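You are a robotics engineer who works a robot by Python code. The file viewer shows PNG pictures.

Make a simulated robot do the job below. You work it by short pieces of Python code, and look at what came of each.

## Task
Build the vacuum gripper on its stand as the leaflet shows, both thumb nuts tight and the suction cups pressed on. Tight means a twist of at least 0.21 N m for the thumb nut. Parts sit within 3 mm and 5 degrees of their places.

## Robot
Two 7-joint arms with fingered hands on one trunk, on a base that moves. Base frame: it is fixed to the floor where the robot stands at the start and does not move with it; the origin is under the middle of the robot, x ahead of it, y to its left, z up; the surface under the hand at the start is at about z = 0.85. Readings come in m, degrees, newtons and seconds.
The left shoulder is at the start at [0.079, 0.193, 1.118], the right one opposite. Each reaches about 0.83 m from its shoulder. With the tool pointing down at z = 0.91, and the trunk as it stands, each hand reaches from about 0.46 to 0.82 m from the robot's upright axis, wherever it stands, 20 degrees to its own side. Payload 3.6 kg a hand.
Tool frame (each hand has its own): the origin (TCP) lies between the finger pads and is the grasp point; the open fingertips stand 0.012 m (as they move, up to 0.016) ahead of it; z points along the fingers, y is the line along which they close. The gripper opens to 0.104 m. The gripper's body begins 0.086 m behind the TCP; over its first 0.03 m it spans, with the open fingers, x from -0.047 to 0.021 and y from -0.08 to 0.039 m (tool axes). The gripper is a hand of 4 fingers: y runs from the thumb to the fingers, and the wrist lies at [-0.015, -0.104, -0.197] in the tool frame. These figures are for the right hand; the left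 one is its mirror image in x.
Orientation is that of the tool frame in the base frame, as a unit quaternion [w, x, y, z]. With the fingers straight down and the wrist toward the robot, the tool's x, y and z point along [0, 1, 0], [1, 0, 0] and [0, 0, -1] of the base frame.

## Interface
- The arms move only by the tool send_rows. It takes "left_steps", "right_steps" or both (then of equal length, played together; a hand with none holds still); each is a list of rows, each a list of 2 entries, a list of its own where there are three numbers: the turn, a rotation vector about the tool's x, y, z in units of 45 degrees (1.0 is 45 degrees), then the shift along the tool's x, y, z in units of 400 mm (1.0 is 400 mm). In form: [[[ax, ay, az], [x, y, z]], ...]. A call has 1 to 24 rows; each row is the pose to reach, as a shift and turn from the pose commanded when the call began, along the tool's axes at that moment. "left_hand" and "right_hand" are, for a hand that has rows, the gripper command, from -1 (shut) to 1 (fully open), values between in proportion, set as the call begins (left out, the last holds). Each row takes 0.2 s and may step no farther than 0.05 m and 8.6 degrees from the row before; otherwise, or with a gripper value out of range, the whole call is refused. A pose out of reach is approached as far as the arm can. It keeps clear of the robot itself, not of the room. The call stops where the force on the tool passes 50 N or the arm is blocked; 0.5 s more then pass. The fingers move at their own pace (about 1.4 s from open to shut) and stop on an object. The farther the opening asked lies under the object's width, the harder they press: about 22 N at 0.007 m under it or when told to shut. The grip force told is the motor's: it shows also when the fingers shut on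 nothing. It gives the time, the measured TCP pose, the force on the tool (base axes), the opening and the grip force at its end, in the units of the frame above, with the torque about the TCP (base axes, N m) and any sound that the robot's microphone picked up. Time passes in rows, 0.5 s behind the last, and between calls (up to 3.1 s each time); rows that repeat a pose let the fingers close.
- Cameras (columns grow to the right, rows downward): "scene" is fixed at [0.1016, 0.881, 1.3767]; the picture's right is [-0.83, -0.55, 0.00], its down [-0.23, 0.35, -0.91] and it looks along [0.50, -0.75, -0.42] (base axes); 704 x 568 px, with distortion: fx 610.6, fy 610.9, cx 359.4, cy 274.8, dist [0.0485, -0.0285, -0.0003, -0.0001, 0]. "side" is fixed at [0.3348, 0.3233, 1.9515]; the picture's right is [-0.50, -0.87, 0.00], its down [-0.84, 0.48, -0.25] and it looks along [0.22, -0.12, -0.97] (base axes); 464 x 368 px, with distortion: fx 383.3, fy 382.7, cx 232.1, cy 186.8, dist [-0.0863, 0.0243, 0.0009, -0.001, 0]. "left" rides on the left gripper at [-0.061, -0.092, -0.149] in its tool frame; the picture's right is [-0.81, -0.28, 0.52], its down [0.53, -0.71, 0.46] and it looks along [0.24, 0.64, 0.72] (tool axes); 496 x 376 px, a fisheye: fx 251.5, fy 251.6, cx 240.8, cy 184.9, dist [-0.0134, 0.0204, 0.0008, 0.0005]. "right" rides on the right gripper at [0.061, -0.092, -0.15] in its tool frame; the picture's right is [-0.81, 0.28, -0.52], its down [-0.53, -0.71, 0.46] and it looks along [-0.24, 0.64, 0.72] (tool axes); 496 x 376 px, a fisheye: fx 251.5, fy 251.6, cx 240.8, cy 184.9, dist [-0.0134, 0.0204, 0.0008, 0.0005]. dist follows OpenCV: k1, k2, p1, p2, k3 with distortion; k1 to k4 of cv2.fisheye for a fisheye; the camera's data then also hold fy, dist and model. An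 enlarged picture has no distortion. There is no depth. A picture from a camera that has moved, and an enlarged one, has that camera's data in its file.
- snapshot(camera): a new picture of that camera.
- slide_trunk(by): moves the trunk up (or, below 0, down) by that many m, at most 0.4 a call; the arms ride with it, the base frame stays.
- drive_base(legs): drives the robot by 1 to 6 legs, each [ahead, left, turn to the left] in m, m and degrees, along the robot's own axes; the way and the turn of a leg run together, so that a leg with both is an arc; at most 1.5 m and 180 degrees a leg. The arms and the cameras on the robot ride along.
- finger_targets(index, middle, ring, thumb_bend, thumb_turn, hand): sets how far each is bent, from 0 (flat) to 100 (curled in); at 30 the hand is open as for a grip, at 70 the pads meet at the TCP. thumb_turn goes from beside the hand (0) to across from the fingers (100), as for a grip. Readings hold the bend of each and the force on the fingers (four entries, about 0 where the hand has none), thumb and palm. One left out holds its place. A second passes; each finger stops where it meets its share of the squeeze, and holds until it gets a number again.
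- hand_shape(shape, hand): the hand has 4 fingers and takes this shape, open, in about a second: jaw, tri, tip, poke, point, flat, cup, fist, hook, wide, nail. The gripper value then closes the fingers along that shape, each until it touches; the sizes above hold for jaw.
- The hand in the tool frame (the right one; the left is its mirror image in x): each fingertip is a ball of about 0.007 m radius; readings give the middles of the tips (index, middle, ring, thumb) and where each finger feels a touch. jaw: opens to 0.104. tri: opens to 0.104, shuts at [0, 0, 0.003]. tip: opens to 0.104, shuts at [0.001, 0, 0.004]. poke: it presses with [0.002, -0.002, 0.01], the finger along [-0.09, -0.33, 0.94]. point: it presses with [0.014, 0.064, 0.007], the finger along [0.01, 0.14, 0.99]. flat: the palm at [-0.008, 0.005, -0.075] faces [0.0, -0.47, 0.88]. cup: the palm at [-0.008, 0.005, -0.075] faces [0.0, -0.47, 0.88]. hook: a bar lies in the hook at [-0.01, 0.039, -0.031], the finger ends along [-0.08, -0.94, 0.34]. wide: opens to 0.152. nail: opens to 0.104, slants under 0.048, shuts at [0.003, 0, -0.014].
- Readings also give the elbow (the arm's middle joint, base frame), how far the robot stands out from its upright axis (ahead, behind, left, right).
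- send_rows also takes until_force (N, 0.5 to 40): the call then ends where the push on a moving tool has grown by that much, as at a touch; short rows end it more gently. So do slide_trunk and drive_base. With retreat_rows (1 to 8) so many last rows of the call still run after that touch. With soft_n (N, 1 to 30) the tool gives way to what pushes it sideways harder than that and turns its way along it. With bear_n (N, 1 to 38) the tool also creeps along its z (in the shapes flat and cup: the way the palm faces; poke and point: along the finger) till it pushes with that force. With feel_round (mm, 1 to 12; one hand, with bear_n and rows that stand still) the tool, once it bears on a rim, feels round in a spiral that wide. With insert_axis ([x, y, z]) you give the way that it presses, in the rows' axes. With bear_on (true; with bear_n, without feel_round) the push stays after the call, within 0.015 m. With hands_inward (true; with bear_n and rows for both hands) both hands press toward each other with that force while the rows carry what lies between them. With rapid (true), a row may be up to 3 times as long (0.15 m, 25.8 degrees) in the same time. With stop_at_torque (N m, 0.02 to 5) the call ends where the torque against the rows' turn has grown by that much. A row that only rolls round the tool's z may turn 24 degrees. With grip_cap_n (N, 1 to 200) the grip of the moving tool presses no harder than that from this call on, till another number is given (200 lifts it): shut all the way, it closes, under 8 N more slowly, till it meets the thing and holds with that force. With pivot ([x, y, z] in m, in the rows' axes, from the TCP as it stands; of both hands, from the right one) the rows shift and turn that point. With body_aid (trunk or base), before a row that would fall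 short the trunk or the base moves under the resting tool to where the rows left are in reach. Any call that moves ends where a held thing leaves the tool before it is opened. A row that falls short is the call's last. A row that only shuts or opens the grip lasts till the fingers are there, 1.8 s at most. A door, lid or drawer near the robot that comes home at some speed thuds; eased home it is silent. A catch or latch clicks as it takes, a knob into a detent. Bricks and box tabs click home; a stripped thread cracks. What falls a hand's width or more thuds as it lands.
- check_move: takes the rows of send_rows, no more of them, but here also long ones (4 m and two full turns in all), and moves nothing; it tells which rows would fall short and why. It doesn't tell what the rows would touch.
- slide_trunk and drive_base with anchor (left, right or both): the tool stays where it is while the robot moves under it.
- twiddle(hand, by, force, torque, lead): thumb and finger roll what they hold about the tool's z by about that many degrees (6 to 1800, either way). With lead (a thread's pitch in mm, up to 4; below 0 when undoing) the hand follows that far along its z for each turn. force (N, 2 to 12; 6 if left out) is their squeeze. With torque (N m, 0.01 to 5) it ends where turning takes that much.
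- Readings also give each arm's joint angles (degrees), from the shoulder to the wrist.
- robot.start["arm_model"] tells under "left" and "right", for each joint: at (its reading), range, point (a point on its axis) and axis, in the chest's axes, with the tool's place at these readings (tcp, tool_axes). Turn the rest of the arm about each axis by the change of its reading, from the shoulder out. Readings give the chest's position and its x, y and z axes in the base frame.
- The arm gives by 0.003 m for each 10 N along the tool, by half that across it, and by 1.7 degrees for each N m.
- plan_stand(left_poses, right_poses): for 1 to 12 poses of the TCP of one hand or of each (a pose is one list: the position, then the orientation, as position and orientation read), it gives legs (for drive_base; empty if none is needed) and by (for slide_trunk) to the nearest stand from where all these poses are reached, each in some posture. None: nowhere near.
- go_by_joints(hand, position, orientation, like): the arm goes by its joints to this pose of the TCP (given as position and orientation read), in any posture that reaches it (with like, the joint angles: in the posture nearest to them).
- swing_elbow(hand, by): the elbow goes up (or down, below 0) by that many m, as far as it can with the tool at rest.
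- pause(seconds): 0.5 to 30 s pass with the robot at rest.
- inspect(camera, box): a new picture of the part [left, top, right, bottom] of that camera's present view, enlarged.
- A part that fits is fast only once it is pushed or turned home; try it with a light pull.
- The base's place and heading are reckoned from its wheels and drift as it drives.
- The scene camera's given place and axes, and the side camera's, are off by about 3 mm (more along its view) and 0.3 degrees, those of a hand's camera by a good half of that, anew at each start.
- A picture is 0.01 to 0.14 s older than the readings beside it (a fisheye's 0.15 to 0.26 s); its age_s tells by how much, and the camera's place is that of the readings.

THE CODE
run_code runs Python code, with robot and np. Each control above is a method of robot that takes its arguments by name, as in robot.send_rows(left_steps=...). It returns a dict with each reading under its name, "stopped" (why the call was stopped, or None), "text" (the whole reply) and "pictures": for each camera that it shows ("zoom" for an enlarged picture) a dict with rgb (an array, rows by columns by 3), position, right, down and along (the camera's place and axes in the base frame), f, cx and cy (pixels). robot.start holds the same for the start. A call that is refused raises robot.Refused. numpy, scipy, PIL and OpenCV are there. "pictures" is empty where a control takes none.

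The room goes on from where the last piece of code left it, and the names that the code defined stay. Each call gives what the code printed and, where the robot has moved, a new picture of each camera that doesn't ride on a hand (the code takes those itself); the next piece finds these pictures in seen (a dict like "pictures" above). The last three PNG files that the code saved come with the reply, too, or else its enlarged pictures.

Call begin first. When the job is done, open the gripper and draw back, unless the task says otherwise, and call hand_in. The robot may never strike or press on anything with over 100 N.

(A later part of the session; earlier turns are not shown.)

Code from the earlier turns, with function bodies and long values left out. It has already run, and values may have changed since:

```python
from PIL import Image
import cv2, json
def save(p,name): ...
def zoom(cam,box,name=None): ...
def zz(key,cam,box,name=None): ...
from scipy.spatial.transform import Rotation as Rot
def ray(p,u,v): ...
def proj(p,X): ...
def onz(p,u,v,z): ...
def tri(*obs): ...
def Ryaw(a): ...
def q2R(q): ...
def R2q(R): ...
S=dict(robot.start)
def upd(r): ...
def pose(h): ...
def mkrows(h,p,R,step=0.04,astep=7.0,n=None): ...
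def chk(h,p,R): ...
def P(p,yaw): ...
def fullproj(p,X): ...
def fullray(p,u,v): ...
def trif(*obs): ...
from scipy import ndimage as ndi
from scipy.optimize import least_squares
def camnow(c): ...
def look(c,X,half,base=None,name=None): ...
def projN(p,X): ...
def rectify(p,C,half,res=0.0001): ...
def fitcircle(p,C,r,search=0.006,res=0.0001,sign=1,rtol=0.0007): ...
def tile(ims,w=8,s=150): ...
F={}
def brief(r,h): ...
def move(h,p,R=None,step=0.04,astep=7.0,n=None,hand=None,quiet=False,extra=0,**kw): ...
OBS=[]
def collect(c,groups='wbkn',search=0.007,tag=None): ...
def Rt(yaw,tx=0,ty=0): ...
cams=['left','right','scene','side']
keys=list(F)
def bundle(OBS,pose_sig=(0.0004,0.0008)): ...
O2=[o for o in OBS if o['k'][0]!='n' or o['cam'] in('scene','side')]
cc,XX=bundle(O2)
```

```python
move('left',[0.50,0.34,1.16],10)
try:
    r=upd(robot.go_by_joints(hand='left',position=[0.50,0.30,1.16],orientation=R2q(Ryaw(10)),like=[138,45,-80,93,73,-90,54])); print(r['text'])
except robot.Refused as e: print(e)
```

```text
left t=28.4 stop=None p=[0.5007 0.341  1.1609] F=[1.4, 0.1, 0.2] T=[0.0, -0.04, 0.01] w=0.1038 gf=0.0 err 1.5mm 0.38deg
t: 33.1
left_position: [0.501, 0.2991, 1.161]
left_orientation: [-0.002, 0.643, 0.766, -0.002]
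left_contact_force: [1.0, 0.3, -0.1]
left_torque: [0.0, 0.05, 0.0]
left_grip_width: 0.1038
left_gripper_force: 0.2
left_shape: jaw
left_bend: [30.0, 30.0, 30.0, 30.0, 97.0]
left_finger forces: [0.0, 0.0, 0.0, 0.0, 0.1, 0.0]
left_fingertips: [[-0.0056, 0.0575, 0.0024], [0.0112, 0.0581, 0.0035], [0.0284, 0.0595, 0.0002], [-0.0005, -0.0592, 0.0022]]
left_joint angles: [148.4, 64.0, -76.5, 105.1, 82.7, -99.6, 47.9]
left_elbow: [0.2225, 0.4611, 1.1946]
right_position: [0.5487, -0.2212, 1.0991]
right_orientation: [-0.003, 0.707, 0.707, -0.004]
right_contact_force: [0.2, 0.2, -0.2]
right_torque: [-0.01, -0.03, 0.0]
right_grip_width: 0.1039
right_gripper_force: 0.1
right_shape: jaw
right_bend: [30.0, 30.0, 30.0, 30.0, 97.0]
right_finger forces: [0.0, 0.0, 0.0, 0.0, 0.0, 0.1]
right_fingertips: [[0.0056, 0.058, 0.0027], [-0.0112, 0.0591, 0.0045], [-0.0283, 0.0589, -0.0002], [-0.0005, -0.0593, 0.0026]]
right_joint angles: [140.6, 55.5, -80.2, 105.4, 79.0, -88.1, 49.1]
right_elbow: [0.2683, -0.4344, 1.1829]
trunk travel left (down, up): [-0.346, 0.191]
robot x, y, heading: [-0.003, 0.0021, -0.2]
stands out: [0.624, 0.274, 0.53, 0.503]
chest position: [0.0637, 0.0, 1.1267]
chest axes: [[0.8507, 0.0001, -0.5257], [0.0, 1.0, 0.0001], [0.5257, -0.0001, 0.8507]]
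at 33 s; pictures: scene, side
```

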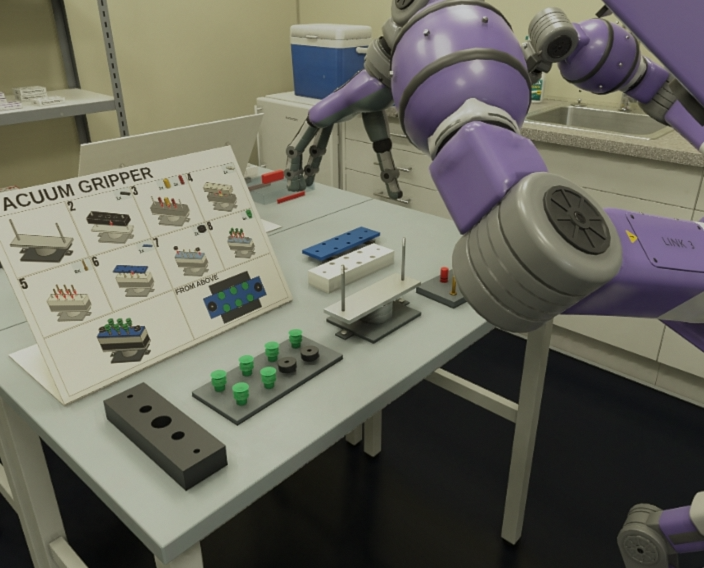

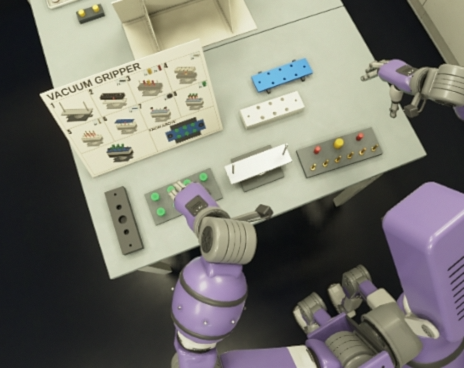

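```python
OLD=OBS; OBS=[o for o in OLD if o['tag'] in('sc','si','L0','R0','L7b')]
def wait(s=1.0): return upd(robot.pause(seconds=s))
for k,x in zip(keys,XX): F[k][0]=x.copy()
poses=[([0.56,0.12,1.06],Rt(-10)),([0.64,0.02,1.06],Rt(-30)),([0.58,0.1,1.07],Rt(25)),([0.60,0.08,1.05],Rt(0,-12,-10)),([0.56,0.36,1.0],Rt(-8)),([0.56,0.40,1.0],Rt(40)),([0.60,0.48,1.0],Rt(80)),([0.5,0.36,1.1],Rt(10))]
for i,(p_,R_) in enumerate(poses):
    t=chk('left',p_,R_)
    if not t.startswith('every'): print(i,t); continue
    move('left',p_,R_,quiet=True); wait(1.5); collect('left',tag='L%d'%(i+1))
    print(S['left_joint angles'])
poses=[([0.60,-0.20,1.10],Rt(-8)),([0.68,-0.16,0.98],Rt(-8)),([0.70,-0.16,0.98],Rt(50)),([0.64,-0.02,1.05],Rt(-40)),([0.66,-0.12,1.03],Rt(10,-15,10)),([0.56,0.05,1.06],Rt(20)),([0.58,0.12,1.06],Rt(45)),([0.55,-0.22,1.1],Rt(0))]
for i,(p_,R_) in enumerate(poses):
    t=chk('right',p_,R_)
    if not t.startswith('every'): print(i,t); continue
    move('right',p_,R_,quiet=True); wait(1.5); collect('right',tag='R%d'%(i+1))
O2=[o for o in OBS if o['k'][0]!='n' or o['cam'] in('scene','side')]
cc,XX=bundle(O2,(0.0002,0.0004))
for k,x in zip(keys,XX): print(k,x)
```

```text
left L1 found 22
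[137.6, 44.3, -82.8, 106.0, 76.2, -81.5, 53.1]
left t=37.5 stop=None p=[0.6381 0.0226 1.0593] F=[0.4, 0.3, 0.0] T=[-0.02, -0.04, 0.02] w=0.1038 gf=0.0 err 3.3mm 0.37deg
left L2 found 13
[133.3, 24.4, -81.0, 76.6, 82.4, -71.5, 24.3]
left L3 found 13
[142.4, 29.4, -89.0, 95.6, 71.4, -99.2, 86.7]
left L4 found 17
[135.7, 41.8, -87.4, 108.6, 60.3, -72.6, 76.4]
left L5 found 16
[131.1, 73.7, -86.3, 98.1, 83.5, -66.5, 18.2]
left L6 found 6
[131.5, 69.0, -87.7, 101.1, 60.8, -88.2, 69.8]
left L7 found 5
[130.1, 53.6, -89.3, 69.0, 54.1, -100.5, 89.1]
left L8 found 10
[144.2, 75.1, -80.4, 107.7, 80.4, -90.6, 40.5]
right R1 found 13
right R2 found 13
right t=66.8 stop=None p=[ 0.7005 -0.1628  0.9783] F=[0.1, 0.5, -0.3] T=[0.0, 0.01, -0.02] w=0.1039 gf=0.1 err 3.3mm 0.17deg
right R3 found 10
right t=71.3 stop=None p=[ 0.643  -0.0201  1.0506] F=[-0.2, 0.2, 0.1] T=[0.03, -0.02, -0.01] w=0.1039 gf=0.0 err 3.1mm 0.39deg
right R4 found 13
right R5 found 13
right t=77.8 stop=None p=[0.5579 0.0518 1.062 ] F=[0.3, -0.5, -0.3] T=[0.01, 0.02, 0.01] w=0.1039 gf=0.1 err 3.4mm 0.37deg
right R6 found 12
right R7 found 20
right t=84.2 stop=None p=[ 0.5529 -0.2214  1.0987] F=[-1.4, 0.2, -0.3] T=[-0.02, 0.01, 0.01] w=0.1039 gf=0.0 err 3.5mm 0.30deg
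right R8 found 13
rms mm 0.13346689941374143 max 0.3191260101919336
left [1.0285 0.2196 3.1036] [ 0.065  -0.0671  0.1277]
right [-0.8542  2.115   2.7298] [-0.1018  0.1403  0.168 ]
scene [ 1.4017  3.1954 -3.7359] [-0.2011  0.0319 -0.118 ]
side [-1.107  -0.5372  1.9434] [-0.0836 -0.0241 -0.0289]
L0 [0.32 0.01 0.03] [0.024 0.043 0.024]
L1 [0.95 0.28 0.06] [-0.056  0.012  0.039]
L2 [ 0.32 -0.53 -0.01] [ 0.012  0.006 -0.038]
L3 [-0.07 -0.02 -2.3 ] [0.011 0.019 0.029]
L4 [-0.13 -0.18  0.1 ] [ 0.019 -0.01   0.003]
L5 [-0.19  0.03 -0.26] [-0.001 -0.012 -0.094]
L6 [-0.32  0.44  0.05] [-0.023 -0.02  -0.   ]
L7 [ 0.3   0.1  -0.74] [-0.008  0.019  0.001]
L7b [-0.46 -0.99  0.4 ] [ 0.015 -0.023 -0.008]
L8 [-0.03  0.07  0.42] [-0.023 -0.024 -0.007]
R0 [-0.34 -0.67  0.55] [0.001 0.003 0.1  ]
R1 [-0.32  0.23 -0.57] [-0.012 -0.023 -0.017]
R2 [0.   0.49 0.26] [-0.011 -0.007 -0.004]
R3 [0.44 0.33 0.25] [-0.016  0.018 -0.005]
R4 [ 0.06 -0.3   0.  ] [-0.     0.055  0.018]
R5 [-0.04 -0.41 -0.33] [0.009 0.011 0.019]
R6 [0.93 0.06 0.4 ] [ 0.004  0.008 -0.029]
R7 [ 0.08  0.14 -0.68] [ 0.01  -0.032 -0.042]
R8 [-0.2  -0.17 -0.14] [ 0.01  -0.014  0.016]
w0 [0.7418 0.0333 0.8783]
w1 [ 0.7155 -0.1206  0.8784]
w2 [ 0.7531 -0.0072  0.8784]
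w3 [ 0.7464 -0.0467  0.8784]
w4 [ 0.7396 -0.0861  0.8784]
w5 [ 0.7176 -0.0012  0.8784]
w6 [ 0.7109 -0.0406  0.8784]
w7 [ 0.7041 -0.0801  0.8784]
b0 [ 0.8299 -0.0596  0.8683]
b1 [ 0.8076 -0.2141  0.8684]
b2 [ 0.8423 -0.0998  0.8684]
b3 [ 0.8365 -0.1394  0.8684]
b4 [ 0.8309 -0.1791  0.8684]
b5 [ 0.8067 -0.0947  0.8683]
b6 [ 0.8009 -0.1343  0.8684]
b7 [ 0.7952 -0.1739  0.8684]
k0 [0.7239 0.4921 0.8781]
k1 [0.5699 0.5179 0.8781]
k2 [0.6844 0.4987 0.8781]
k3 [0.6468 0.5049 0.8781]
k4 [0.6094 0.5113 0.8781]
n0 [0.6087 0.3068 0.8727]
n1 [0.6    0.2639 0.8728]
at 86 s; pictures: scene, side, 262_zoom.png, 267_zoom.png, 268_zoom.png
```

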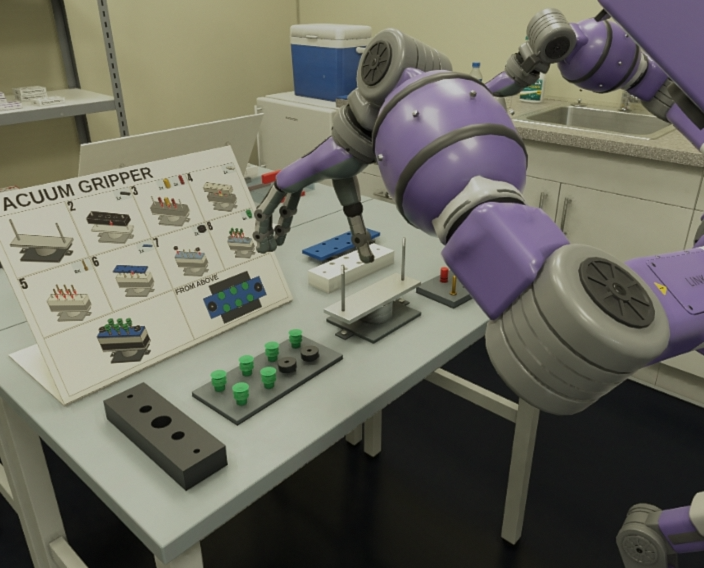

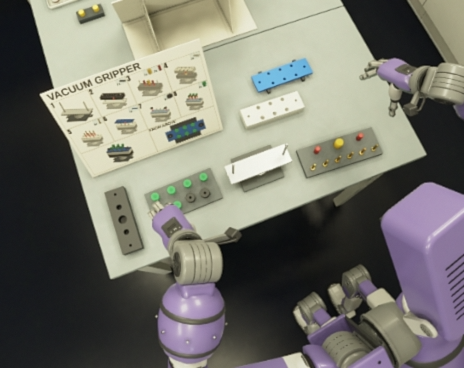

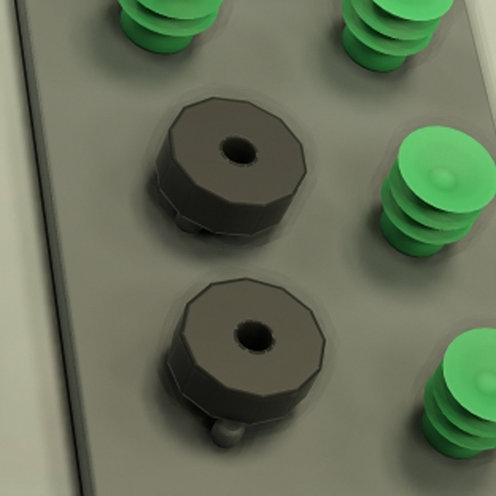

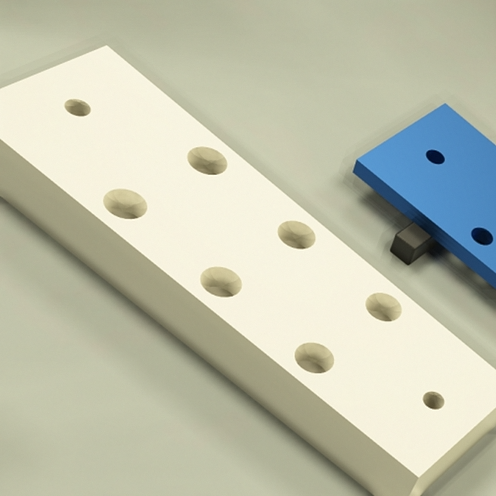

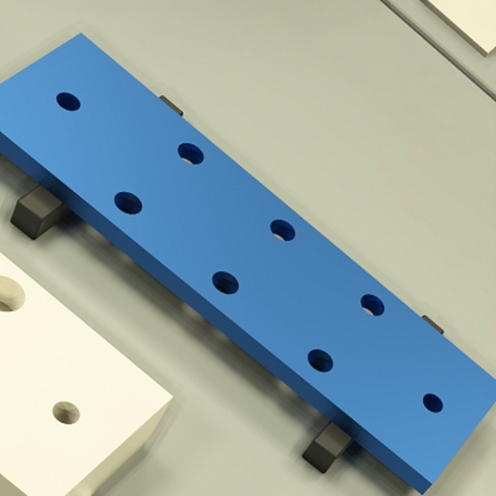

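```python
CC={c:cc[i].copy() for i,c in enumerate(cams)}
for k,x in zip(keys,XX): F[k][0]=x.copy()
def corr(p,c):
    q=dict(p); Rm=np.array([p['right'],p['down'],p['along']]).T
    q['position']=np.array(p['position'])+Rm@CC[c][:3]; Rm=Rm@Rot.from_rotvec(CC[c][3:]).as_matrix()
    q['right'],q['down'],q['along']=Rm.T; q['cam']=c; return q
def lk(c,X,half,name=None,base=None):
    p=look(c,X,half,base,name); return corr(p,c) if p is not None else None
def billboard(p,C,hw,z0,z1,res=0.0001):
    v=np.array(C[:2])-p['position'][:2]; v/=np.linalg.norm(v); e=np.array([v[1],-v[0],0.])  # e: to the right in view
    s=np.arange(-int(round(hw/res)),int(round(hw/res))+1)*res; zs=np.arange(z1,z0,-res)
    X=np.zeros((len(zs),len(s),3)); X[...,0]=C[0]+e[0]*s; X[...,1]=C[1]+e[1]*s; X[...,2]=zs[:,None]
    u,vv=projN(p,X); return cv2.remap(p['rgb'],u.astype('f4'),vv.astype('f4'),cv2.INTER_CUBIC),s,zs,e
def cyl(p,C,r,z0,z1,search=0.003,rtol=0.0006):
    im,s,zs,e=billboard(p,C,r+search+0.0015,z0,z1)
    g=np.linalg.norm(ndi.gaussian_filter1d(im.astype('f4'),1.5,axis=1,order=1),axis=2); g=np.sqrt(g).mean(0)
    best=(-1,); n=len(s)//2
    for w in range(int((r-rtol)*2e4),int((r+rtol)*2e4)+1):
        sc=np.sqrt(g[:-w]*g[w:]); c=np.arange(len(sc))+w/2-n; sc=np.where(abs(c)<=search*1e4,sc,0); i=sc.argmax()
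        if sc[i]>best[0]: best=(sc[i],i,i+w)
    _,a,b=best; off=(s[a]+s[b])/2
    return dict(e=e,off=off,r=(s[b]-s[a])/2,pt=np.array([C[0],C[1],(z0+z1)/2])+e*off,sc=best[0],a=a,b=b,im=im,o=p['position'])
def axis_from(ms):
    A=[];b=[]
    for m in ms:
        v=m['pt'][:2]-m['o'][:2]; v/=np.linalg.norm(v); e=np.array([v[1],-v[0]]); A.append(e); b.append(e@m['pt'][:2])
    A=np.array(A); b=np.array(b); x=np.linalg.lstsq(A,b,rcond=None)[0]; return x,(A@x-b)*1000
def grid(im,s,zs,dz=0.005):
    im=im.copy()
    for z in np.arange(np.ceil(zs.min()/dz)*dz,zs.max(),dz):
        y=int(np.argmin(abs(zs-z))); cv2.line(im,(0,y),(12,y),(255,0,0),1); cv2.putText(im,'%.0f'%(z*1000),(14,y+4),0,0.35,(255,0,0),1)
    x=len(s)//2
    for y in range(0,im.shape[0],12): cv2.line(im,(x,y),(x,y+3),(0,255,255),1)
    return im
def hs(ims):
    H=max(i.shape[0] for i in ims); return np.hstack([np.pad(i,((0,H-i.shape[0]),(0,4),(0,0))) for i in ims])
def sv(im,name='a.png'): Image.fromarray(im).save(name)
ROD={'L':np.array([0.6045,0.167]),'R':np.array([0.5815,0.013])}
ims=[]
for k,c0 in ROD.items():
    ps=[lk(c,[[*c0,0.895],[*c0,0.985]],0.012) for c in cams]
    for z0,z1 in((0.90,0.92),(0.94,0.96)):
        ms=[cyl(p,c0,0.003,z0,z1) for p in ps]; print(k,z0,axis_from(ms),[round(m['r']*1000,2) for m in ms])
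    ROD[k]=axis_from(ms)[0]
    for p in ps: ims.append(grid(*billboard(p,ROD[k],0.008,0.89,0.985)[:3]))
sv(hs(ims))
print(ROD,np.linalg.norm(ROD['L']-ROD['R']))
```

```text
Traceback (most recent call last):
  File "code18", line 44, in <module>
    ms=[cyl(p,c0,0.003,z0,z1) for p in ps]; print(k,z0,axis_from(ms),[round(m['r']*1000,2) for m in ms])
        ~~~^^^^^^^^^^^^^^^^^^
  File "code18", line 16, in cyl
    im,s,zs,e=billboard(p,C,r+search+0.0015,z0,z1)
              ~~~~~~~~~^^^^^^^^^^^^^^^^^^^^^^^^^^^
  File "code18", line 11, in billboard
    v=np.array(C[:2])-p['position'][:2]; v/=np.linalg.norm(v); e=np.array([v[1],-v[0],0.])  # e: to the right in view
                      ~^^^^^^^^^^^^
TypeError: 'NoneType' object is not subscriptable
at 86 s; pictures: 271_zoom.png, 273_zoom.png, 274_zoom.png
```

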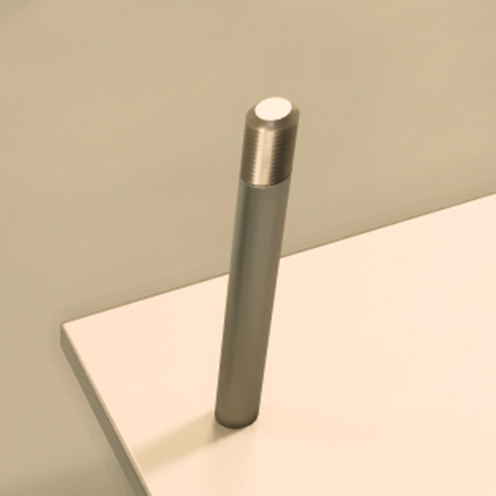

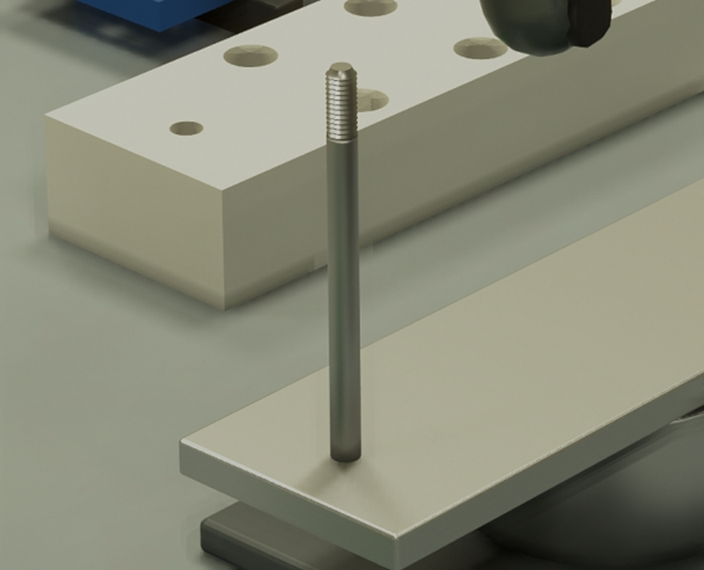

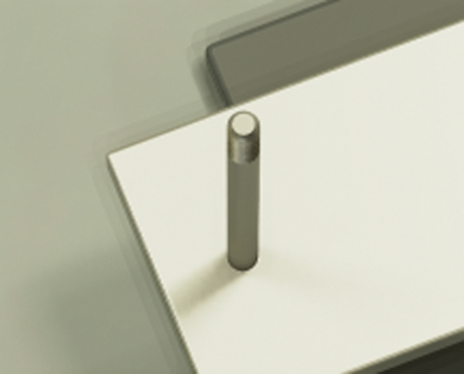

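```python
ims=[]
for k,c0 in ROD.items():
    ps=[lk(c,[[*c0,0.895],[*c0,0.985]],0.012) for c in ('scene','side','left')]
    for z0,z1 in((0.90,0.92),(0.94,0.96)):
        ms=[cyl(p,c0,0.003,z0,z1) for p in ps]; print(k,z0,axis_from(ms),axis_from(ms[:2])[0],[round(m['r']*1000,2) for m in ms])
    ROD[k]=axis_from(ms[:2])[0]
    for p in ps: ims.append(grid(*billboard(p,ROD[k],0.008,0.89,0.985)[:3]))
    for p in ps[1:]:
        o=fitcircle(p,[*ROD[k],0.977],0.002,search=0.002,sign=-1,rtol=0.0003); print(p['cam'],o['X'],o['r'],o['q'])
sv(hs(ims))
print(ROD,np.linalg.norm(ROD['L']-ROD['R']))
```

```text
L 0.9 (array([0.6048, 0.1661]), array([ 0.0174,  0.1352, -0.1512])) [0.6047 0.1663] [np.float64(2.95), np.float64(2.9), np.float64(2.95)]
L 0.94 (array([0.6049, 0.166 ]), array([ 0.0177,  0.1381, -0.1544])) [0.6048 0.1663] [np.float64(2.9), np.float64(2.9), np.float64(2.95)]
side [0.6047 0.1664 0.977 ] 0.001978523016665527 1.0
left [0.6052 0.1657 0.977 ] 0.0020385862575069314 1.0
R 0.9 (array([0.5812, 0.0123]), array([ 0.2766,  0.0388, -0.3149])) [0.5821 0.0112] [np.float64(2.95), np.float64(2.95), np.float64(2.95)]
R 0.94 (array([0.5807, 0.013 ]), array([ 0.261 ,  0.0366, -0.2972])) [0.5816 0.012 ] [np.float64(2.9), np.float64(2.95), np.float64(2.95)]
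side [0.5818 0.0117 0.977 ] 0.0020067160232063903 1.0
left [0.5843 0.0144 0.977 ] 0.0012075067862381912 0.5222222222222223
{'L': array([0.6048, 0.1663]), 'R': array([0.5816, 0.012 ])} 0.15602772261578654
at 86 s; pictures: a.png
```

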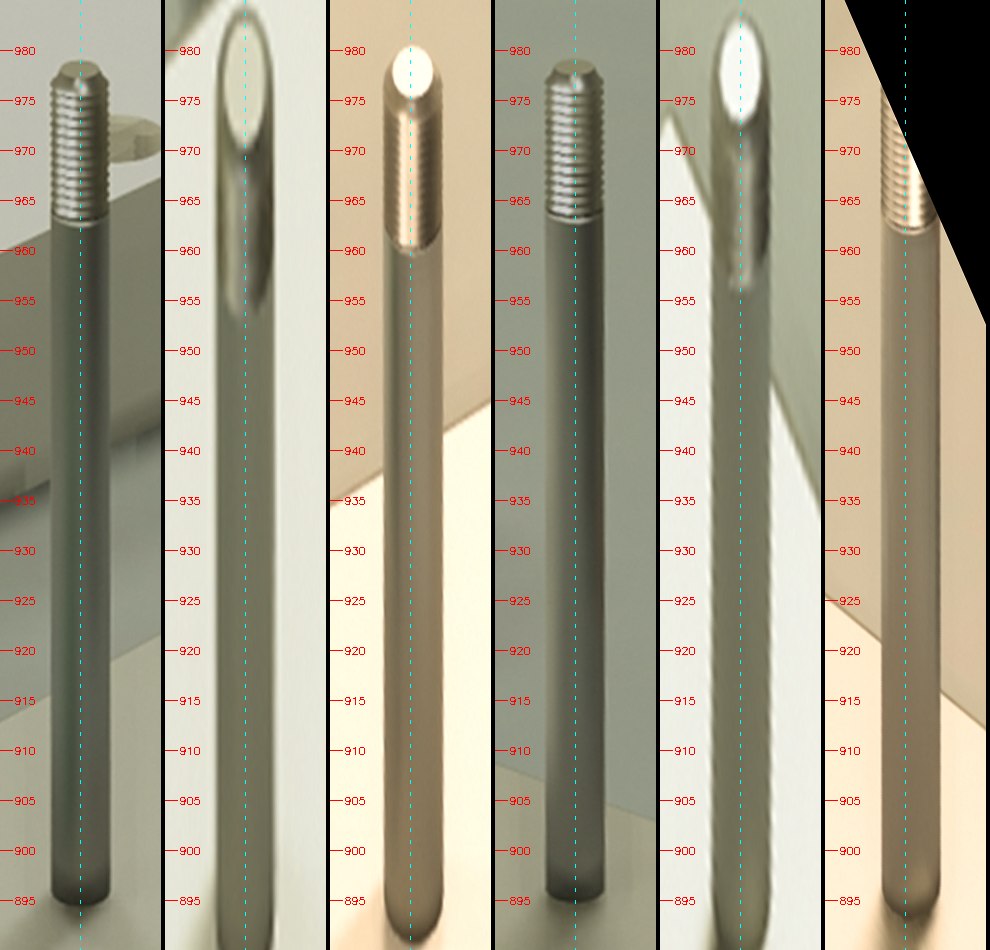

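```python
ROD={'L':np.array([0.6047,0.1663]),'R':np.array([0.5818,0.0119])}
CEN=(ROD['L']+ROD['R'])/2; UA=(ROD['L']-ROD['R']); UA/=np.linalg.norm(UA); UC=np.array([UA[1],-UA[0]])
YAW=np.degrees(np.arctan2(UC[1],UC[0])); print(CEN,YAW)
def gv(w): return float(np.clip(w/0.052-1,-1,1))
def rel(h,dp=(0,0,0),rv=(0,0,0),n=None,step=0.02,astep=5.0,hand=None,extra=0,quiet=False,**kw):
    """shift dp (base, m) and turn rv (base, degrees) from the commanded pose"""
    Rc=pose(h)[1]; d=Rc.T@np.array(dp,float); a=Rc.T@np.array(rv,float)
    if n is None: n=int(max(1,np.ceil(np.linalg.norm(d)/step-1e-6),np.ceil(np.linalg.norm(a)/astep-1e-6)))
    rows=[[list(map(float,a*(i/n)/45)),list(map(float,d*(i/n)/0.4))] for i in range(1,n+1)]; rows+=[rows[-1]]*extra
    r=upd(robot.send_rows(**{h+'_steps':rows},**({h+'_hand':hand} if hand is not None else {}),**kw))
    if not quiet or r['stopped']: print(h,brief(r,h))
    return r
def goto(h,p,R=None,**kw):
    """move, settle, trim"""
    if R is not None and np.isscalar(R): R=Ryaw(R)
    r=move(h,p,R,quiet=True,extra=2,**kw)
    if r['stopped']: return r
    wait(0.6); pp,RR=pose(h)
    if np.linalg.norm(pp-p)>0.0008 or (R is not None and Rot.from_matrix(RR.T@R).magnitude()>0.004):
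        r=move(h,p,R,quiet=True,extra=1); wait(0.5)
    print(h,brief(S,h),'rot err',np.round(Rot.from_matrix(pose(h)[1]@(R if R is not None else pose(h)[1]).T).as_rotvec(degrees=True),2)); return r
KC=(F['k0'][0]+F['k1'][0])/2
move('left',[KC[0]-0.02,KC[1]-0.01,1.0],80.5,hand=gv(0.085))
goto('left',[KC[0],KC[1],0.91],80.5)
save(camnow('left'),'a.png'); print(S['left_fingertips'])
```

```text
[0.5933 0.0891] -8.43638293691075
left t=88.3 stop=None p=[0.6262 0.4953 1.0012] F=[-0.3, -0.5, 0.5] T=[0.03, 0.02, 0.05] w=0.0824 gf=0.0 err 1.4mm 0.40deg
left t=91.1 stop=None p=[0.6481 0.5064 0.9099] F=[0.6, -0.5, -0.6] T=[0.0, 0.0, 0.01] w=0.0824 gf=0.0 rot err [ 0.25  0.21 -0.48]
[[-0.0059, 0.0491, 0.0041], [0.0115, 0.049, 0.0041], [0.0267, 0.0502, -0.0001], [0.0004, -0.0503, 0.0033]]
at 91 s; pictures: scene, side, a.png
```

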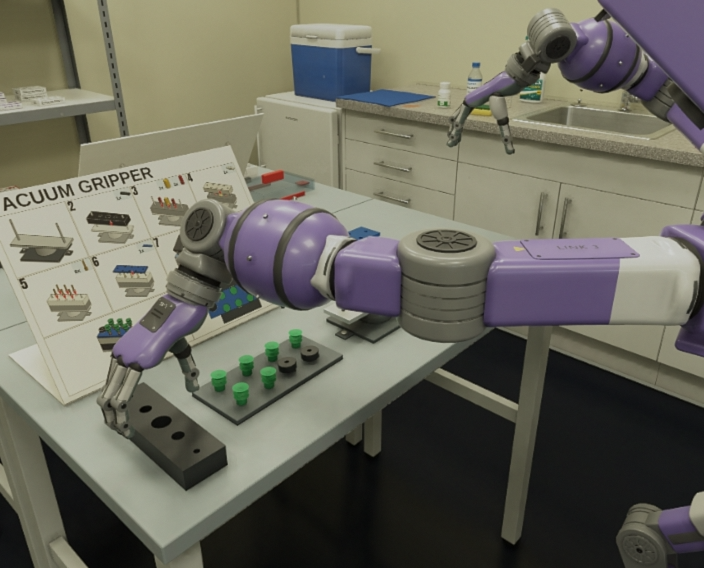

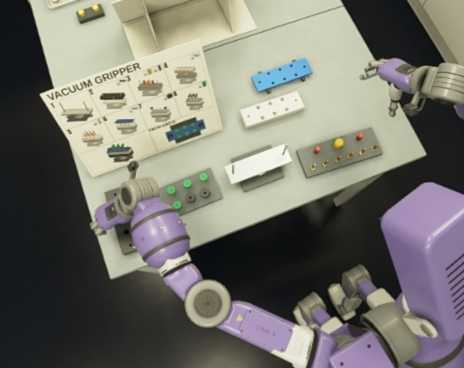

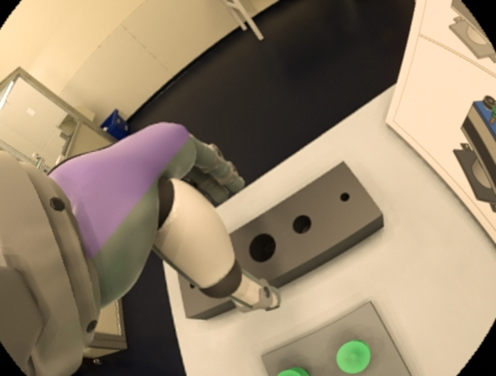

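```python
def handerr(h,ks,base=None):
    """true minus read position of the hand, from known holes (xy at known z)"""
    p=lk(h,[F[k][0] for k in ks],0.02); out=[]
    for k in ks:
        o=fitcircle(p,F[k][0],F[k][1],search=0.004)
        if o and o['q']>0.8: out.append(F[k][0]-o['X'])
    return np.array(out)
for i in range(3):
    r=wait(0.7); print(brief(r,'left'),np.round(Rot.from_matrix(pose('left')[1]@Ryaw(80.5).T).as_rotvec(degrees=True),2))
    print(np.round(handerr('left',['k0','k2','k3'])*1000,2).tolist())
for i in range(4):
    rel('left',[0,0,-0.002],quiet=True); r=wait(1.0)
    e=handerr('left',['k0','k2','k3']).mean(0)
    print(np.array(r['left_position']),np.round(Rot.from_matrix(pose('left')[1]@Ryaw(80.5).T).as_rotvec(degrees=True),2),e*1000,np.array(r['left_position'])+e)
```

```text
t=91.8 stop=None p=[0.6481 0.5065 0.9099] F=[0.2, 0.7, 0.3] T=[0.01, 0.01, 0.0] w=0.0824 gf=0.2 [ 0.25  0.21 -0.48]
[[0.06, -1.83, 0.0], [0.14, -1.8, 0.0], [0.18, -1.87, 0.0]]
t=92.5 stop=None p=[0.6481 0.5065 0.9099] F=[-0.1, 0.2, -0.1] T=[0.0, -0.02, 0.0] w=0.0824 gf=0.0 [ 0.25  0.21 -0.48]
[[0.08, -1.82, 0.0], [0.14, -1.78, 0.0], [0.18, -1.85, 0.0]]
t=93.2 stop=None p=[0.6481 0.5065 0.9099] F=[1.0, 0.6, 0.1] T=[0.0, -0.04, 0.02] w=0.0824 gf=0.1 [ 0.25  0.21 -0.48]
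[[0.08, -1.84, 0.0], [0.14, -1.81, 0.0], [0.18, -1.87, 0.0]]
[0.6485 0.5058 0.9079] [ 0.25  0.21 -0.48] [ 0.8499 -0.5543  0.    ] [0.6493 0.5052 0.9079]
[0.6469 0.5059 0.9063] [ 0.25  0.21 -0.48] [-1.8189 -0.2137  0.    ] [0.6451 0.5057 0.9063]
[0.6479 0.5058 0.9047] [ 0.25  0.21 -0.48] [-0.1842  0.1902  0.    ] [0.6477 0.506  0.9047]
[0.6475 0.5071 0.9027] [ 0.25  0.21 -0.48] [ 0.2842 -0.7922  0.    ] [0.6478 0.5063 0.9027]
at 99 s; pictures: scene, side, 306_zoom.png, 310_zoom.png, 314_zoom.png
```

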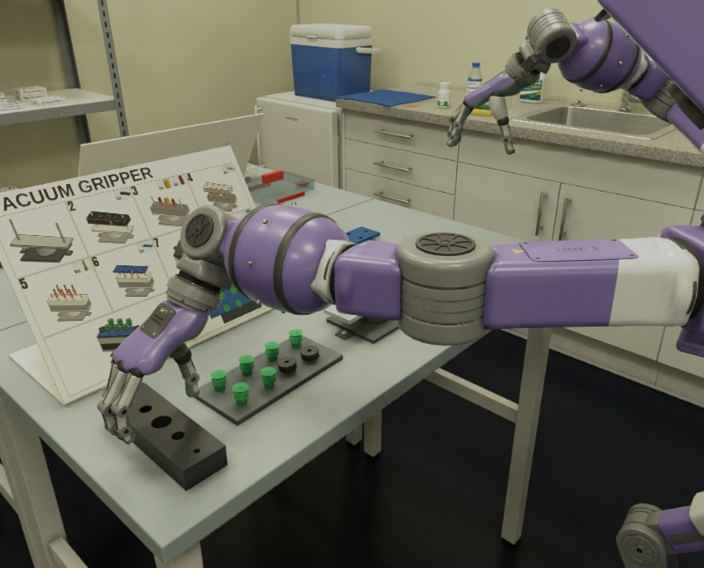

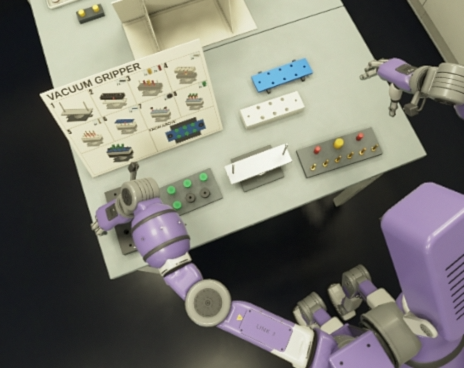

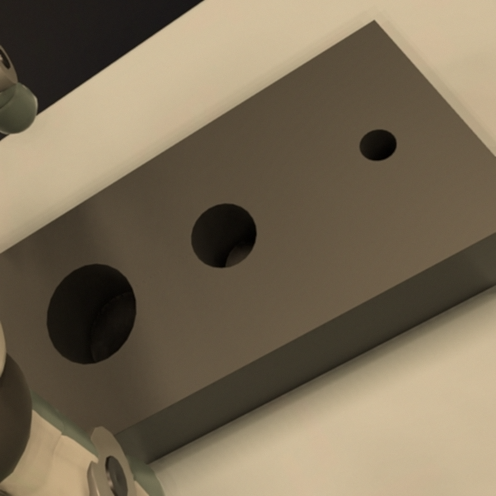

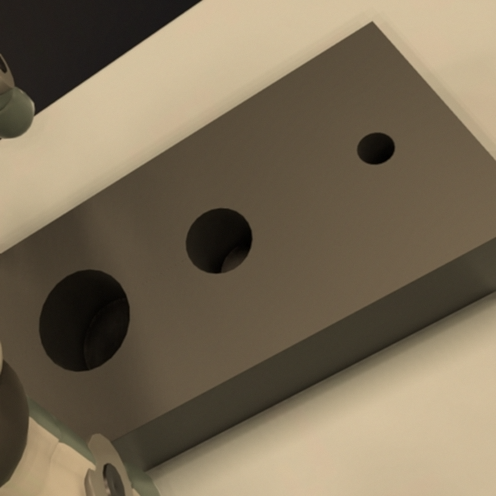

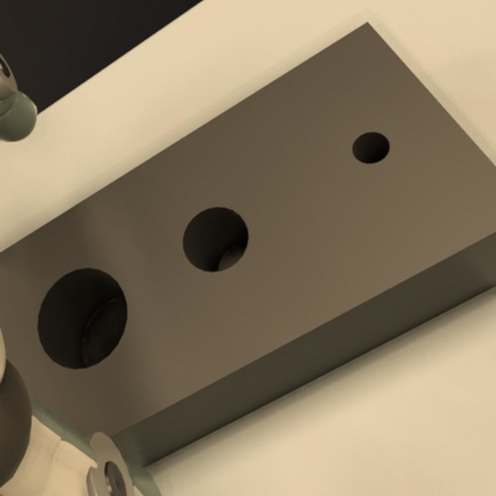

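```python
for i in range(6):
    rel('left',[0,0,-0.002],quiet=True); r=wait(1.0)
    ks=['k0','k2','k3']
    p=lk('left',[F[k][0] for k in ks],0.02); os_=[fitcircle(p,F[k][0],F[k][1],search=0.004) for k in ks]
    # camera position from rays
    A=np.zeros((3,3)); b=np.zeros(3)
    for k,o in zip(ks,os_):
        d=o['X']-p['position']; d/=np.linalg.norm(d); M=np.eye(3)-np.outer(d,d); A+=M; b+=M@F[k][0]
    e=np.mean([F[k][0]-o['X'] for k,o in zip(ks,os_)],0)
    print(np.array(r['left_position']),'cam',p['position'],'true',np.linalg.solve(A,b),p['position']+e,p['right'],S['left_joint angles'],S['chest position'])
```

```text
[0.6477 0.5062 0.9008] cam [0.6952 0.4075 1.0471] true [0.6946 0.407  1.0469] [0.6946 0.4069 1.0471] [ 0.7475 -0.4098 -0.5229] [120.9, 43.0, -91.2, 44.6, 53.9, -83.7, 84.3] [0.0641, 0.0007, 1.1225]
[0.6482 0.505  0.8985] cam [0.6944 0.407  1.0458] true [0.6946 0.4068 1.0453] [0.6947 0.4065 1.0458] [ 0.7469 -0.4097 -0.5239] [120.8, 43.0, -91.2, 44.6, 53.9, -83.5, 84.4] [0.0641, 0.0007, 1.1225]
[0.65   0.5062 0.8974] cam [0.6954 0.4089 1.0429] true [0.6955 0.4074 1.0434] [0.6955 0.4077 1.0429] [ 0.747  -0.4095 -0.5239] [120.6, 42.7, -91.2, 43.9, 53.9, -83.2, 84.2] [0.0641, 0.0007, 1.1225]
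[0.6495 0.5065 0.8947] cam [0.6945 0.4072 1.0404] true [0.6946 0.4068 1.0409] [0.6945 0.4071 1.0404] [ 0.7484 -0.4097 -0.5216] [120.3, 42.8, -91.1, 44.1, 53.8, -83.1, 84.5] [0.0641, 0.0007, 1.1225]
[0.6495 0.5067 0.8928] cam [0.6952 0.4073 1.0393] true [0.6951 0.407  1.0395] [0.6951 0.4071 1.0393] [ 0.7482 -0.4086 -0.5228] [120.1, 42.8, -91.1, 44.1, 53.8, -82.9, 84.6] [0.0641, 0.0007, 1.1225]
[0.6478 0.5065 0.8909] cam [0.6945 0.408  1.0365] true [0.6945 0.4071 1.037 ] [0.6945 0.4074 1.0365] [ 0.7472 -0.4106 -0.5227] [119.8, 42.8, -91.1, 44.1, 53.7, -82.7, 84.7] [0.0641, 0.0007, 1.1225]
at 109 s; pictures: scene, side, 331_zoom.png, 335_zoom.png, 339_zoom.png
```

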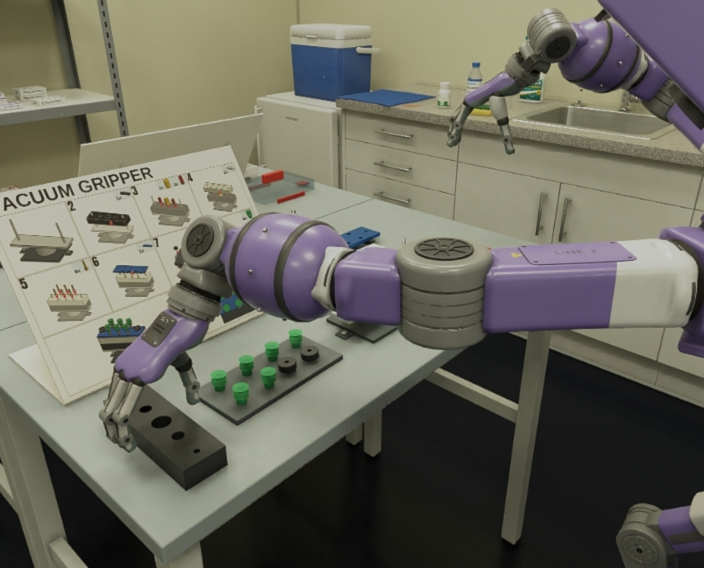

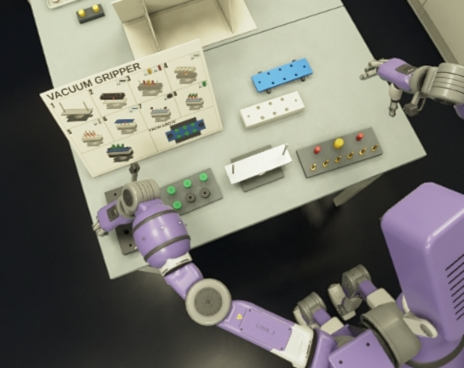

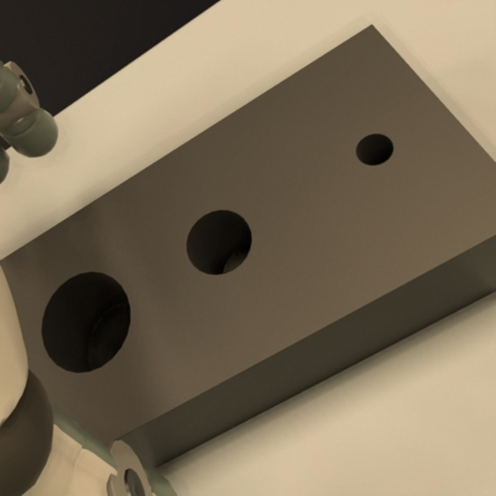

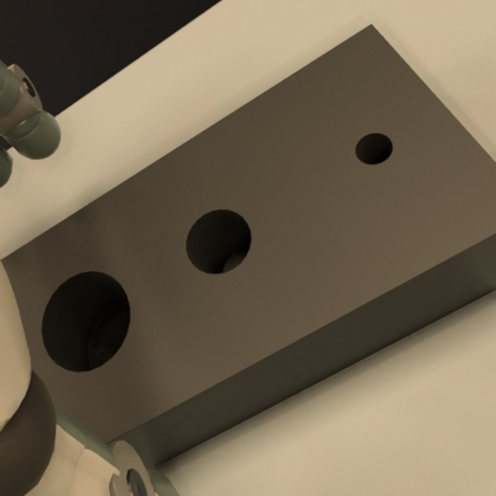

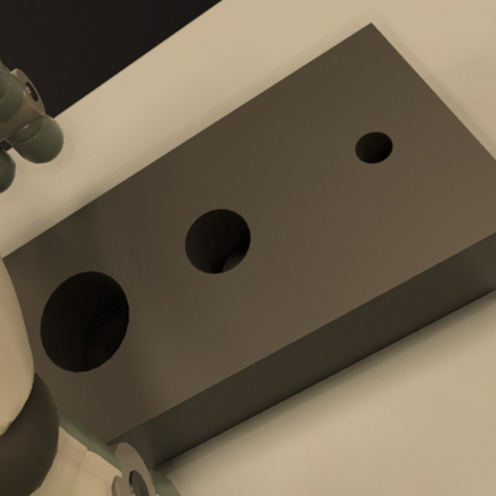

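```python
ch=np.array(robot.start['chest axes']).T
RCT={}; TCT={'left':[np.array([-0.061,-0.092,-0.149])]*3,'right':[np.array([0.061,-0.092,-0.150])]*3}; PAIRS={'left':[],'right':[]}
def orth(M):
    u,_,vt=np.linalg.svd(M); return u@vt
for h,t in(('left','L0'),('right','R0')):
    Rt0=orth(ch@np.array(robot.start['arm_model'][h]['tool_axes']).T); o=[o for o in OBS if o['tag']==t][0]
    RCT[h]=orth(Rt0.T@o['R']); print(h,RCT[h].T, Rt0.T@(o['pos']-robot.start[h+'_position']))
_pc={}
def pose(h):
    key=(S['t'],h)
    if key in _pc: return _pc[key][0].copy(),_pc[key][1].copy()
    p=robot.snapshot(camera=h)['pictures'][h]
    R=orth(np.array([p['right'],p['down'],p['along']]).T)@RCT[h].T; pr=np.array(S[h+'_position'],float)
    t=R.T@(p['position']-pr); TCT[h].append(t); PAIRS[h].append(Rot.from_matrix(R.T@q2R(S[h+'_orientation'])).as_rotvec(degrees=True))
    pc=p['position']-R@np.mean(TCT[h],0)
    _pc[key]=((pr+pc)/2,R); return _pc[key][0].copy(),R.copy()
def rerr(h,R):
    if np.isscalar(R): R=Ryaw(R)
    return np.round(Rot.from_matrix(pose(h)[1]@R.T).as_rotvec(degrees=True),2)
def goto(h,p,R=None,tol=0.001,**kw):
    p=np.array(p,float)
    if R is not None and np.isscalar(R): R=Ryaw(R)
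    if R is None: R=pose(h)[1]
    r=move(h,p,R,quiet=True,extra=1,**kw)
    if r['stopped']: return r
    wait(0.8); pp,RR=pose(h)
    if np.linalg.norm(pp-p)>tol or Rot.from_matrix(RR.T@R).magnitude()>0.003:
        r=move(h,p,R,quiet=True); wait(0.8)
    print(h,brief(S,h),'perr',np.round((pose(h)[0]-p)*1000,1),'rerr',rerr(h,R)); return r
print(pose('left')[0],rerr('left',80.5))
goto('left',[KC[0],KC[1],0.869],80.5)
r=rel('left',[0,0,-0.016],n=20,until_force=2.5); wait(0.6); print(pose('left')[0],brief(S,'left'),S['left_fingertips'],S['left_finger forces'])
```

```text
left [[-0.8106 -0.2739  0.5176]
 [ 0.5319 -0.7141  0.4552]
 [ 0.245   0.6443  0.7245]] [-0.0602 -0.0913 -0.1506]
right [[-0.8093  0.276  -0.5185]
 [-0.5343 -0.7125  0.4548]
 [-0.2439  0.6451  0.7241]] [ 0.0615 -0.0934 -0.1499]
[0.6486 0.507  0.8908] [ 0.12  0.18 -0.54]
left t=111.5 stop=None p=[0.646  0.5045 0.869 ] F=[-0.3, 0.5, 0.5] T=[0.04, 0.0, -0.04] w=0.0824 gf=0.0 perr [-0.3 -0.1 -0.3] rerr [-0.24 -0.13 -0.27]
left t=114.6 stop=stopped in row 13 (left hand): the force on the tool changed by as much as was asked; the commanded pose now lies on the row's line, as far along as the tool got p=[0.646  0.5051 0.8621] F=[0.6, -0.9, 0.8] T=[0.04, 0.02, 0.02] w=0.0824 gf=0.2
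[0.6464 0.5055 0.8619] t=115.2 stop=None p=[0.646  0.5051 0.8622] F=[-0.4, -0.5, 0.0] T=[0.06, -0.01, 0.02] w=0.0824 gf=0.1 [[-0.0059, 0.0491, 0.0041], [0.0115, 0.049, 0.0041], [0.0267, 0.0502, -0.0001], [0.0004, -0.0503, 0.0033]] [0.0, 0.7, 0.0, 0.0, 0.1, 0.0]
at 115 s; pictures: scene, side
```

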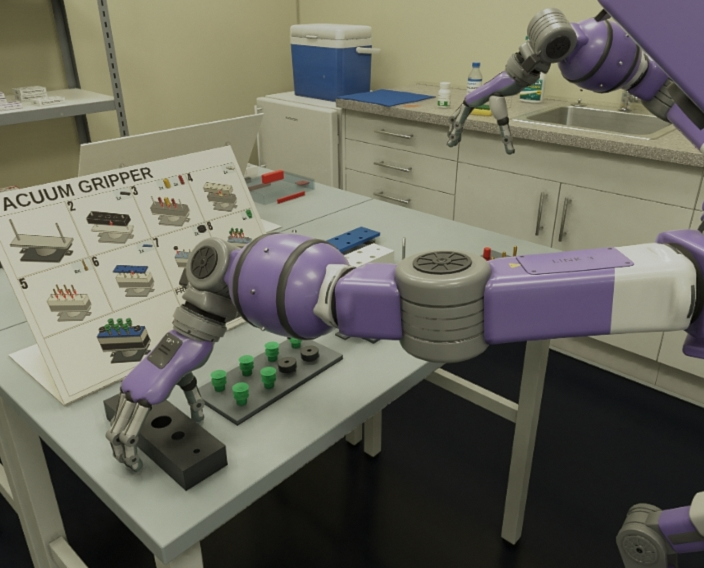

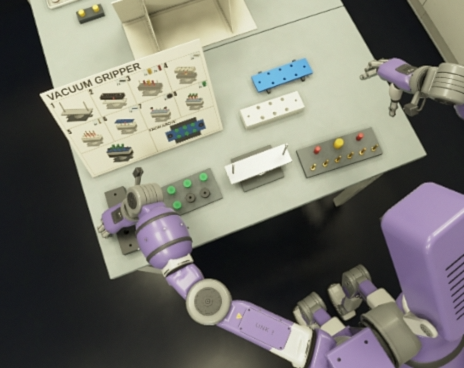

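```python
rel('left',[0,0,0.006],n=2); wait(0.8)
def bundle2(OBS,zfix=0.8803,pose_sig=(0.0005,0.0005)):
    tags=sorted({o['tag'] for o in OBS if o['cam'] in('left','right')})
    ci=np.array([cams.index(o['cam']) for o in OBS]); ki=np.array([keys.index(o['k']) for o in OBS]); ti=np.array([tags.index(o['tag']) if o['tag'] in tags else len(tags) for o in OBS])
    pos=np.array([o['pos'] for o in OBS]); Rm=np.array([o['R'] for o in OBS]); dc=np.array([o['R'].T@o['d'] for o in OBS])
    X0=np.array([F[k][0] for k in keys]); nk=len(keys); nt=len(tags)
    sig=np.where(np.array([o['k'][0]=='n' for o in OBS]),0.0003,0.0001); top=np.array([k[0] in 'wk' for k in keys])
    def unpack(a): return a[:24].reshape(4,6),a[24:24+3*nk].reshape(nk,3),a[24+3*nk:].reshape(nt,6)
    def res(a,raw=False):
        c,X,T=unpack(a); T=np.vstack([T,np.zeros(6)]); cc=c[ci]+T[ti]
        o=pos+np.einsum('nij,nj->ni',Rm,cc[:,:3]); d=np.einsum('nij,nj->ni',Rm,Rot.from_rotvec(cc[:,3:]).apply(dc))
        v=X0[ki]+X[ki]-o; e=v-d*np.sum(v*d,1,keepdims=True)
        if raw: return e
        pri=np.array([[.002]*3+[.003]*3]*2+[[.004]*3+[.005]*3]*2)
        return np.concatenate([(e/sig[:,None]).ravel(),(c/pri).ravel(),(T[:-1,:3]/pose_sig[0]).ravel(),(T[:-1,3:]/pose_sig[1]).ravel(),((X0+X)[top,2]-zfix)/0.0002])
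    s=least_squares(res,np.zeros(24+3*nk+6*nt),x_scale=0.001)
    c,X,T=unpack(s.x); e=np.linalg.norm(res(s.x,True),axis=1)
    print('rms mm',np.sqrt(np.mean(e**2))*1000,'max',e.max()*1000, 'T rms',T[:,:3].std()*1000,np.degrees(T[:,3:].std()))
    for i,cn in enumerate(cams): print(cn,c[i,:3]*1000,np.degrees(c[i,3:]))
    return c,X0+X
cc,XX=bundle2(O2)
CC={c:cc[i].copy() for i,c in enumerate(cams)}
for k,x in zip(keys,XX): F[k][0]=x.copy()
for k in ('w0','w1','b0','b1','k0','k1','n0','n1'): print(k,F[k][0])
```

```text
left t=115.9 stop=None p=[0.6458 0.5035 0.8672] F=[0.1, -0.1, 1.3] T=[-0.03, 0.03, -0.02] w=0.0824 gf=0.0
rms mm 0.1275910060143935 max 0.29938180211441623 T rms 0.5346986427686072 0.025061584343961593
left [ 0.301  -0.7197  1.5692] [ 0.0617 -0.0989  0.1286]
right [0.1367 1.0878 1.4717] [-0.098   0.1201  0.1854]
scene [ 1.4988  1.0989 -3.9981] [-0.2197  0.0241 -0.114 ]
side [-0.7655 -0.7223  0.7649] [-0.069  -0.0467 -0.0316]
w0 [0.7417 0.0335 0.8803]
w1 [ 0.7155 -0.1203  0.8803]
b0 [ 0.8299 -0.0594  0.8702]
b1 [ 0.8077 -0.2139  0.8702]
k0 [0.7237 0.492  0.8802]
k1 [0.5699 0.5178 0.8803]
n0 [0.6087 0.3069 0.8748]
n1 [0.6    0.264  0.8748]
at 117 s; pictures: scene, side
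```

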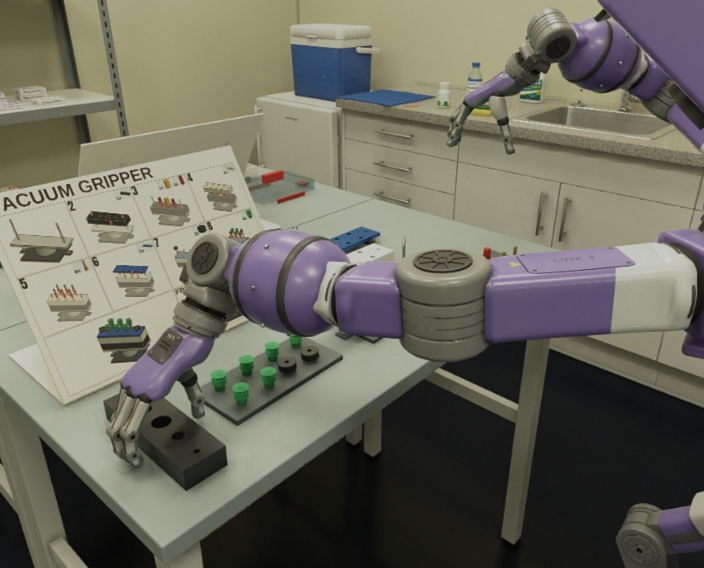

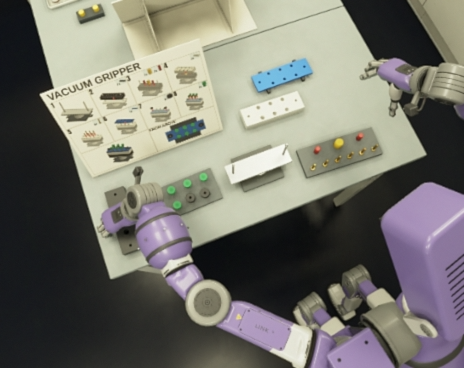

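```python
KC=(F['k0'][0]+F['k1'][0])/2
goto('left',[KC[0],KC[1],0.870],80.5)
def grip(h,v,n=8,**kw):
    r=upd(robot.send_rows(**{h+'_steps':[[[0,0,0],[0,0,0]]]*n,h+'_hand':v},**kw)); print(h,brief(r,h),'ff',r[h+'_finger forces']); return r
grip('left',-1); print(S['left_fingertips'])
rel('left',[0,0,0.02],n=5); wait(1); print(brief(S,'left'),S['left_finger forces'],S['left_fingertips'])
pl=lk('left',[KC+[0.04,0,0.02]],0.07); ps=lk('scene',[KC+[0,0,0.02]],0.1)
sv(hs([pl['rgb'],ps['rgb']]))
```

```text
left t=119.4 stop=None p=[0.6475 0.5054 0.8698] F=[-0.5, -0.4, -0.1] T=[0.02, -0.01, -0.03] w=0.0823 gf=0.1 perr [0.3 0.4 0.1] rerr [ 0.22 -0.43 -0.26]
left t=122.3 stop=None p=[0.6476 0.5053 0.8698] F=[0.0, 0.1, 0.5] T=[-0.05, 0.0, -0.06] w=0.0493 gf=22.1 ff [11.7, 6.0, 3.3, 0.0, 21.2, 0.0]
[[-0.006, 0.0318, 0.0038], [0.011, 0.0322, 0.0035], [0.028, 0.0322, 0.0003], [-0.0005, -0.0348, 0.0025]]
left t=123.7 stop=None p=[0.6473 0.5047 0.8904] F=[0.7, -0.2, -3.4] T=[-0.02, 0.03, -0.01] w=0.0481 gf=22.0
t=124.7 stop=None p=[0.6472 0.5046 0.8899] F=[0.1, -0.9, -3.8] T=[-0.03, -0.04, -0.02] w=0.0481 gf=21.8 [11.9, 6.3, 3.6, 0.0, 21.6, 0.0] [[-0.005, 0.032, 0.0035], [0.0111, 0.0314, 0.004], [0.028, 0.0322, 0.0003], [-0.0005, -0.0348, 0.0025]]
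at 125 s; pictures: scene, side, a.png
```

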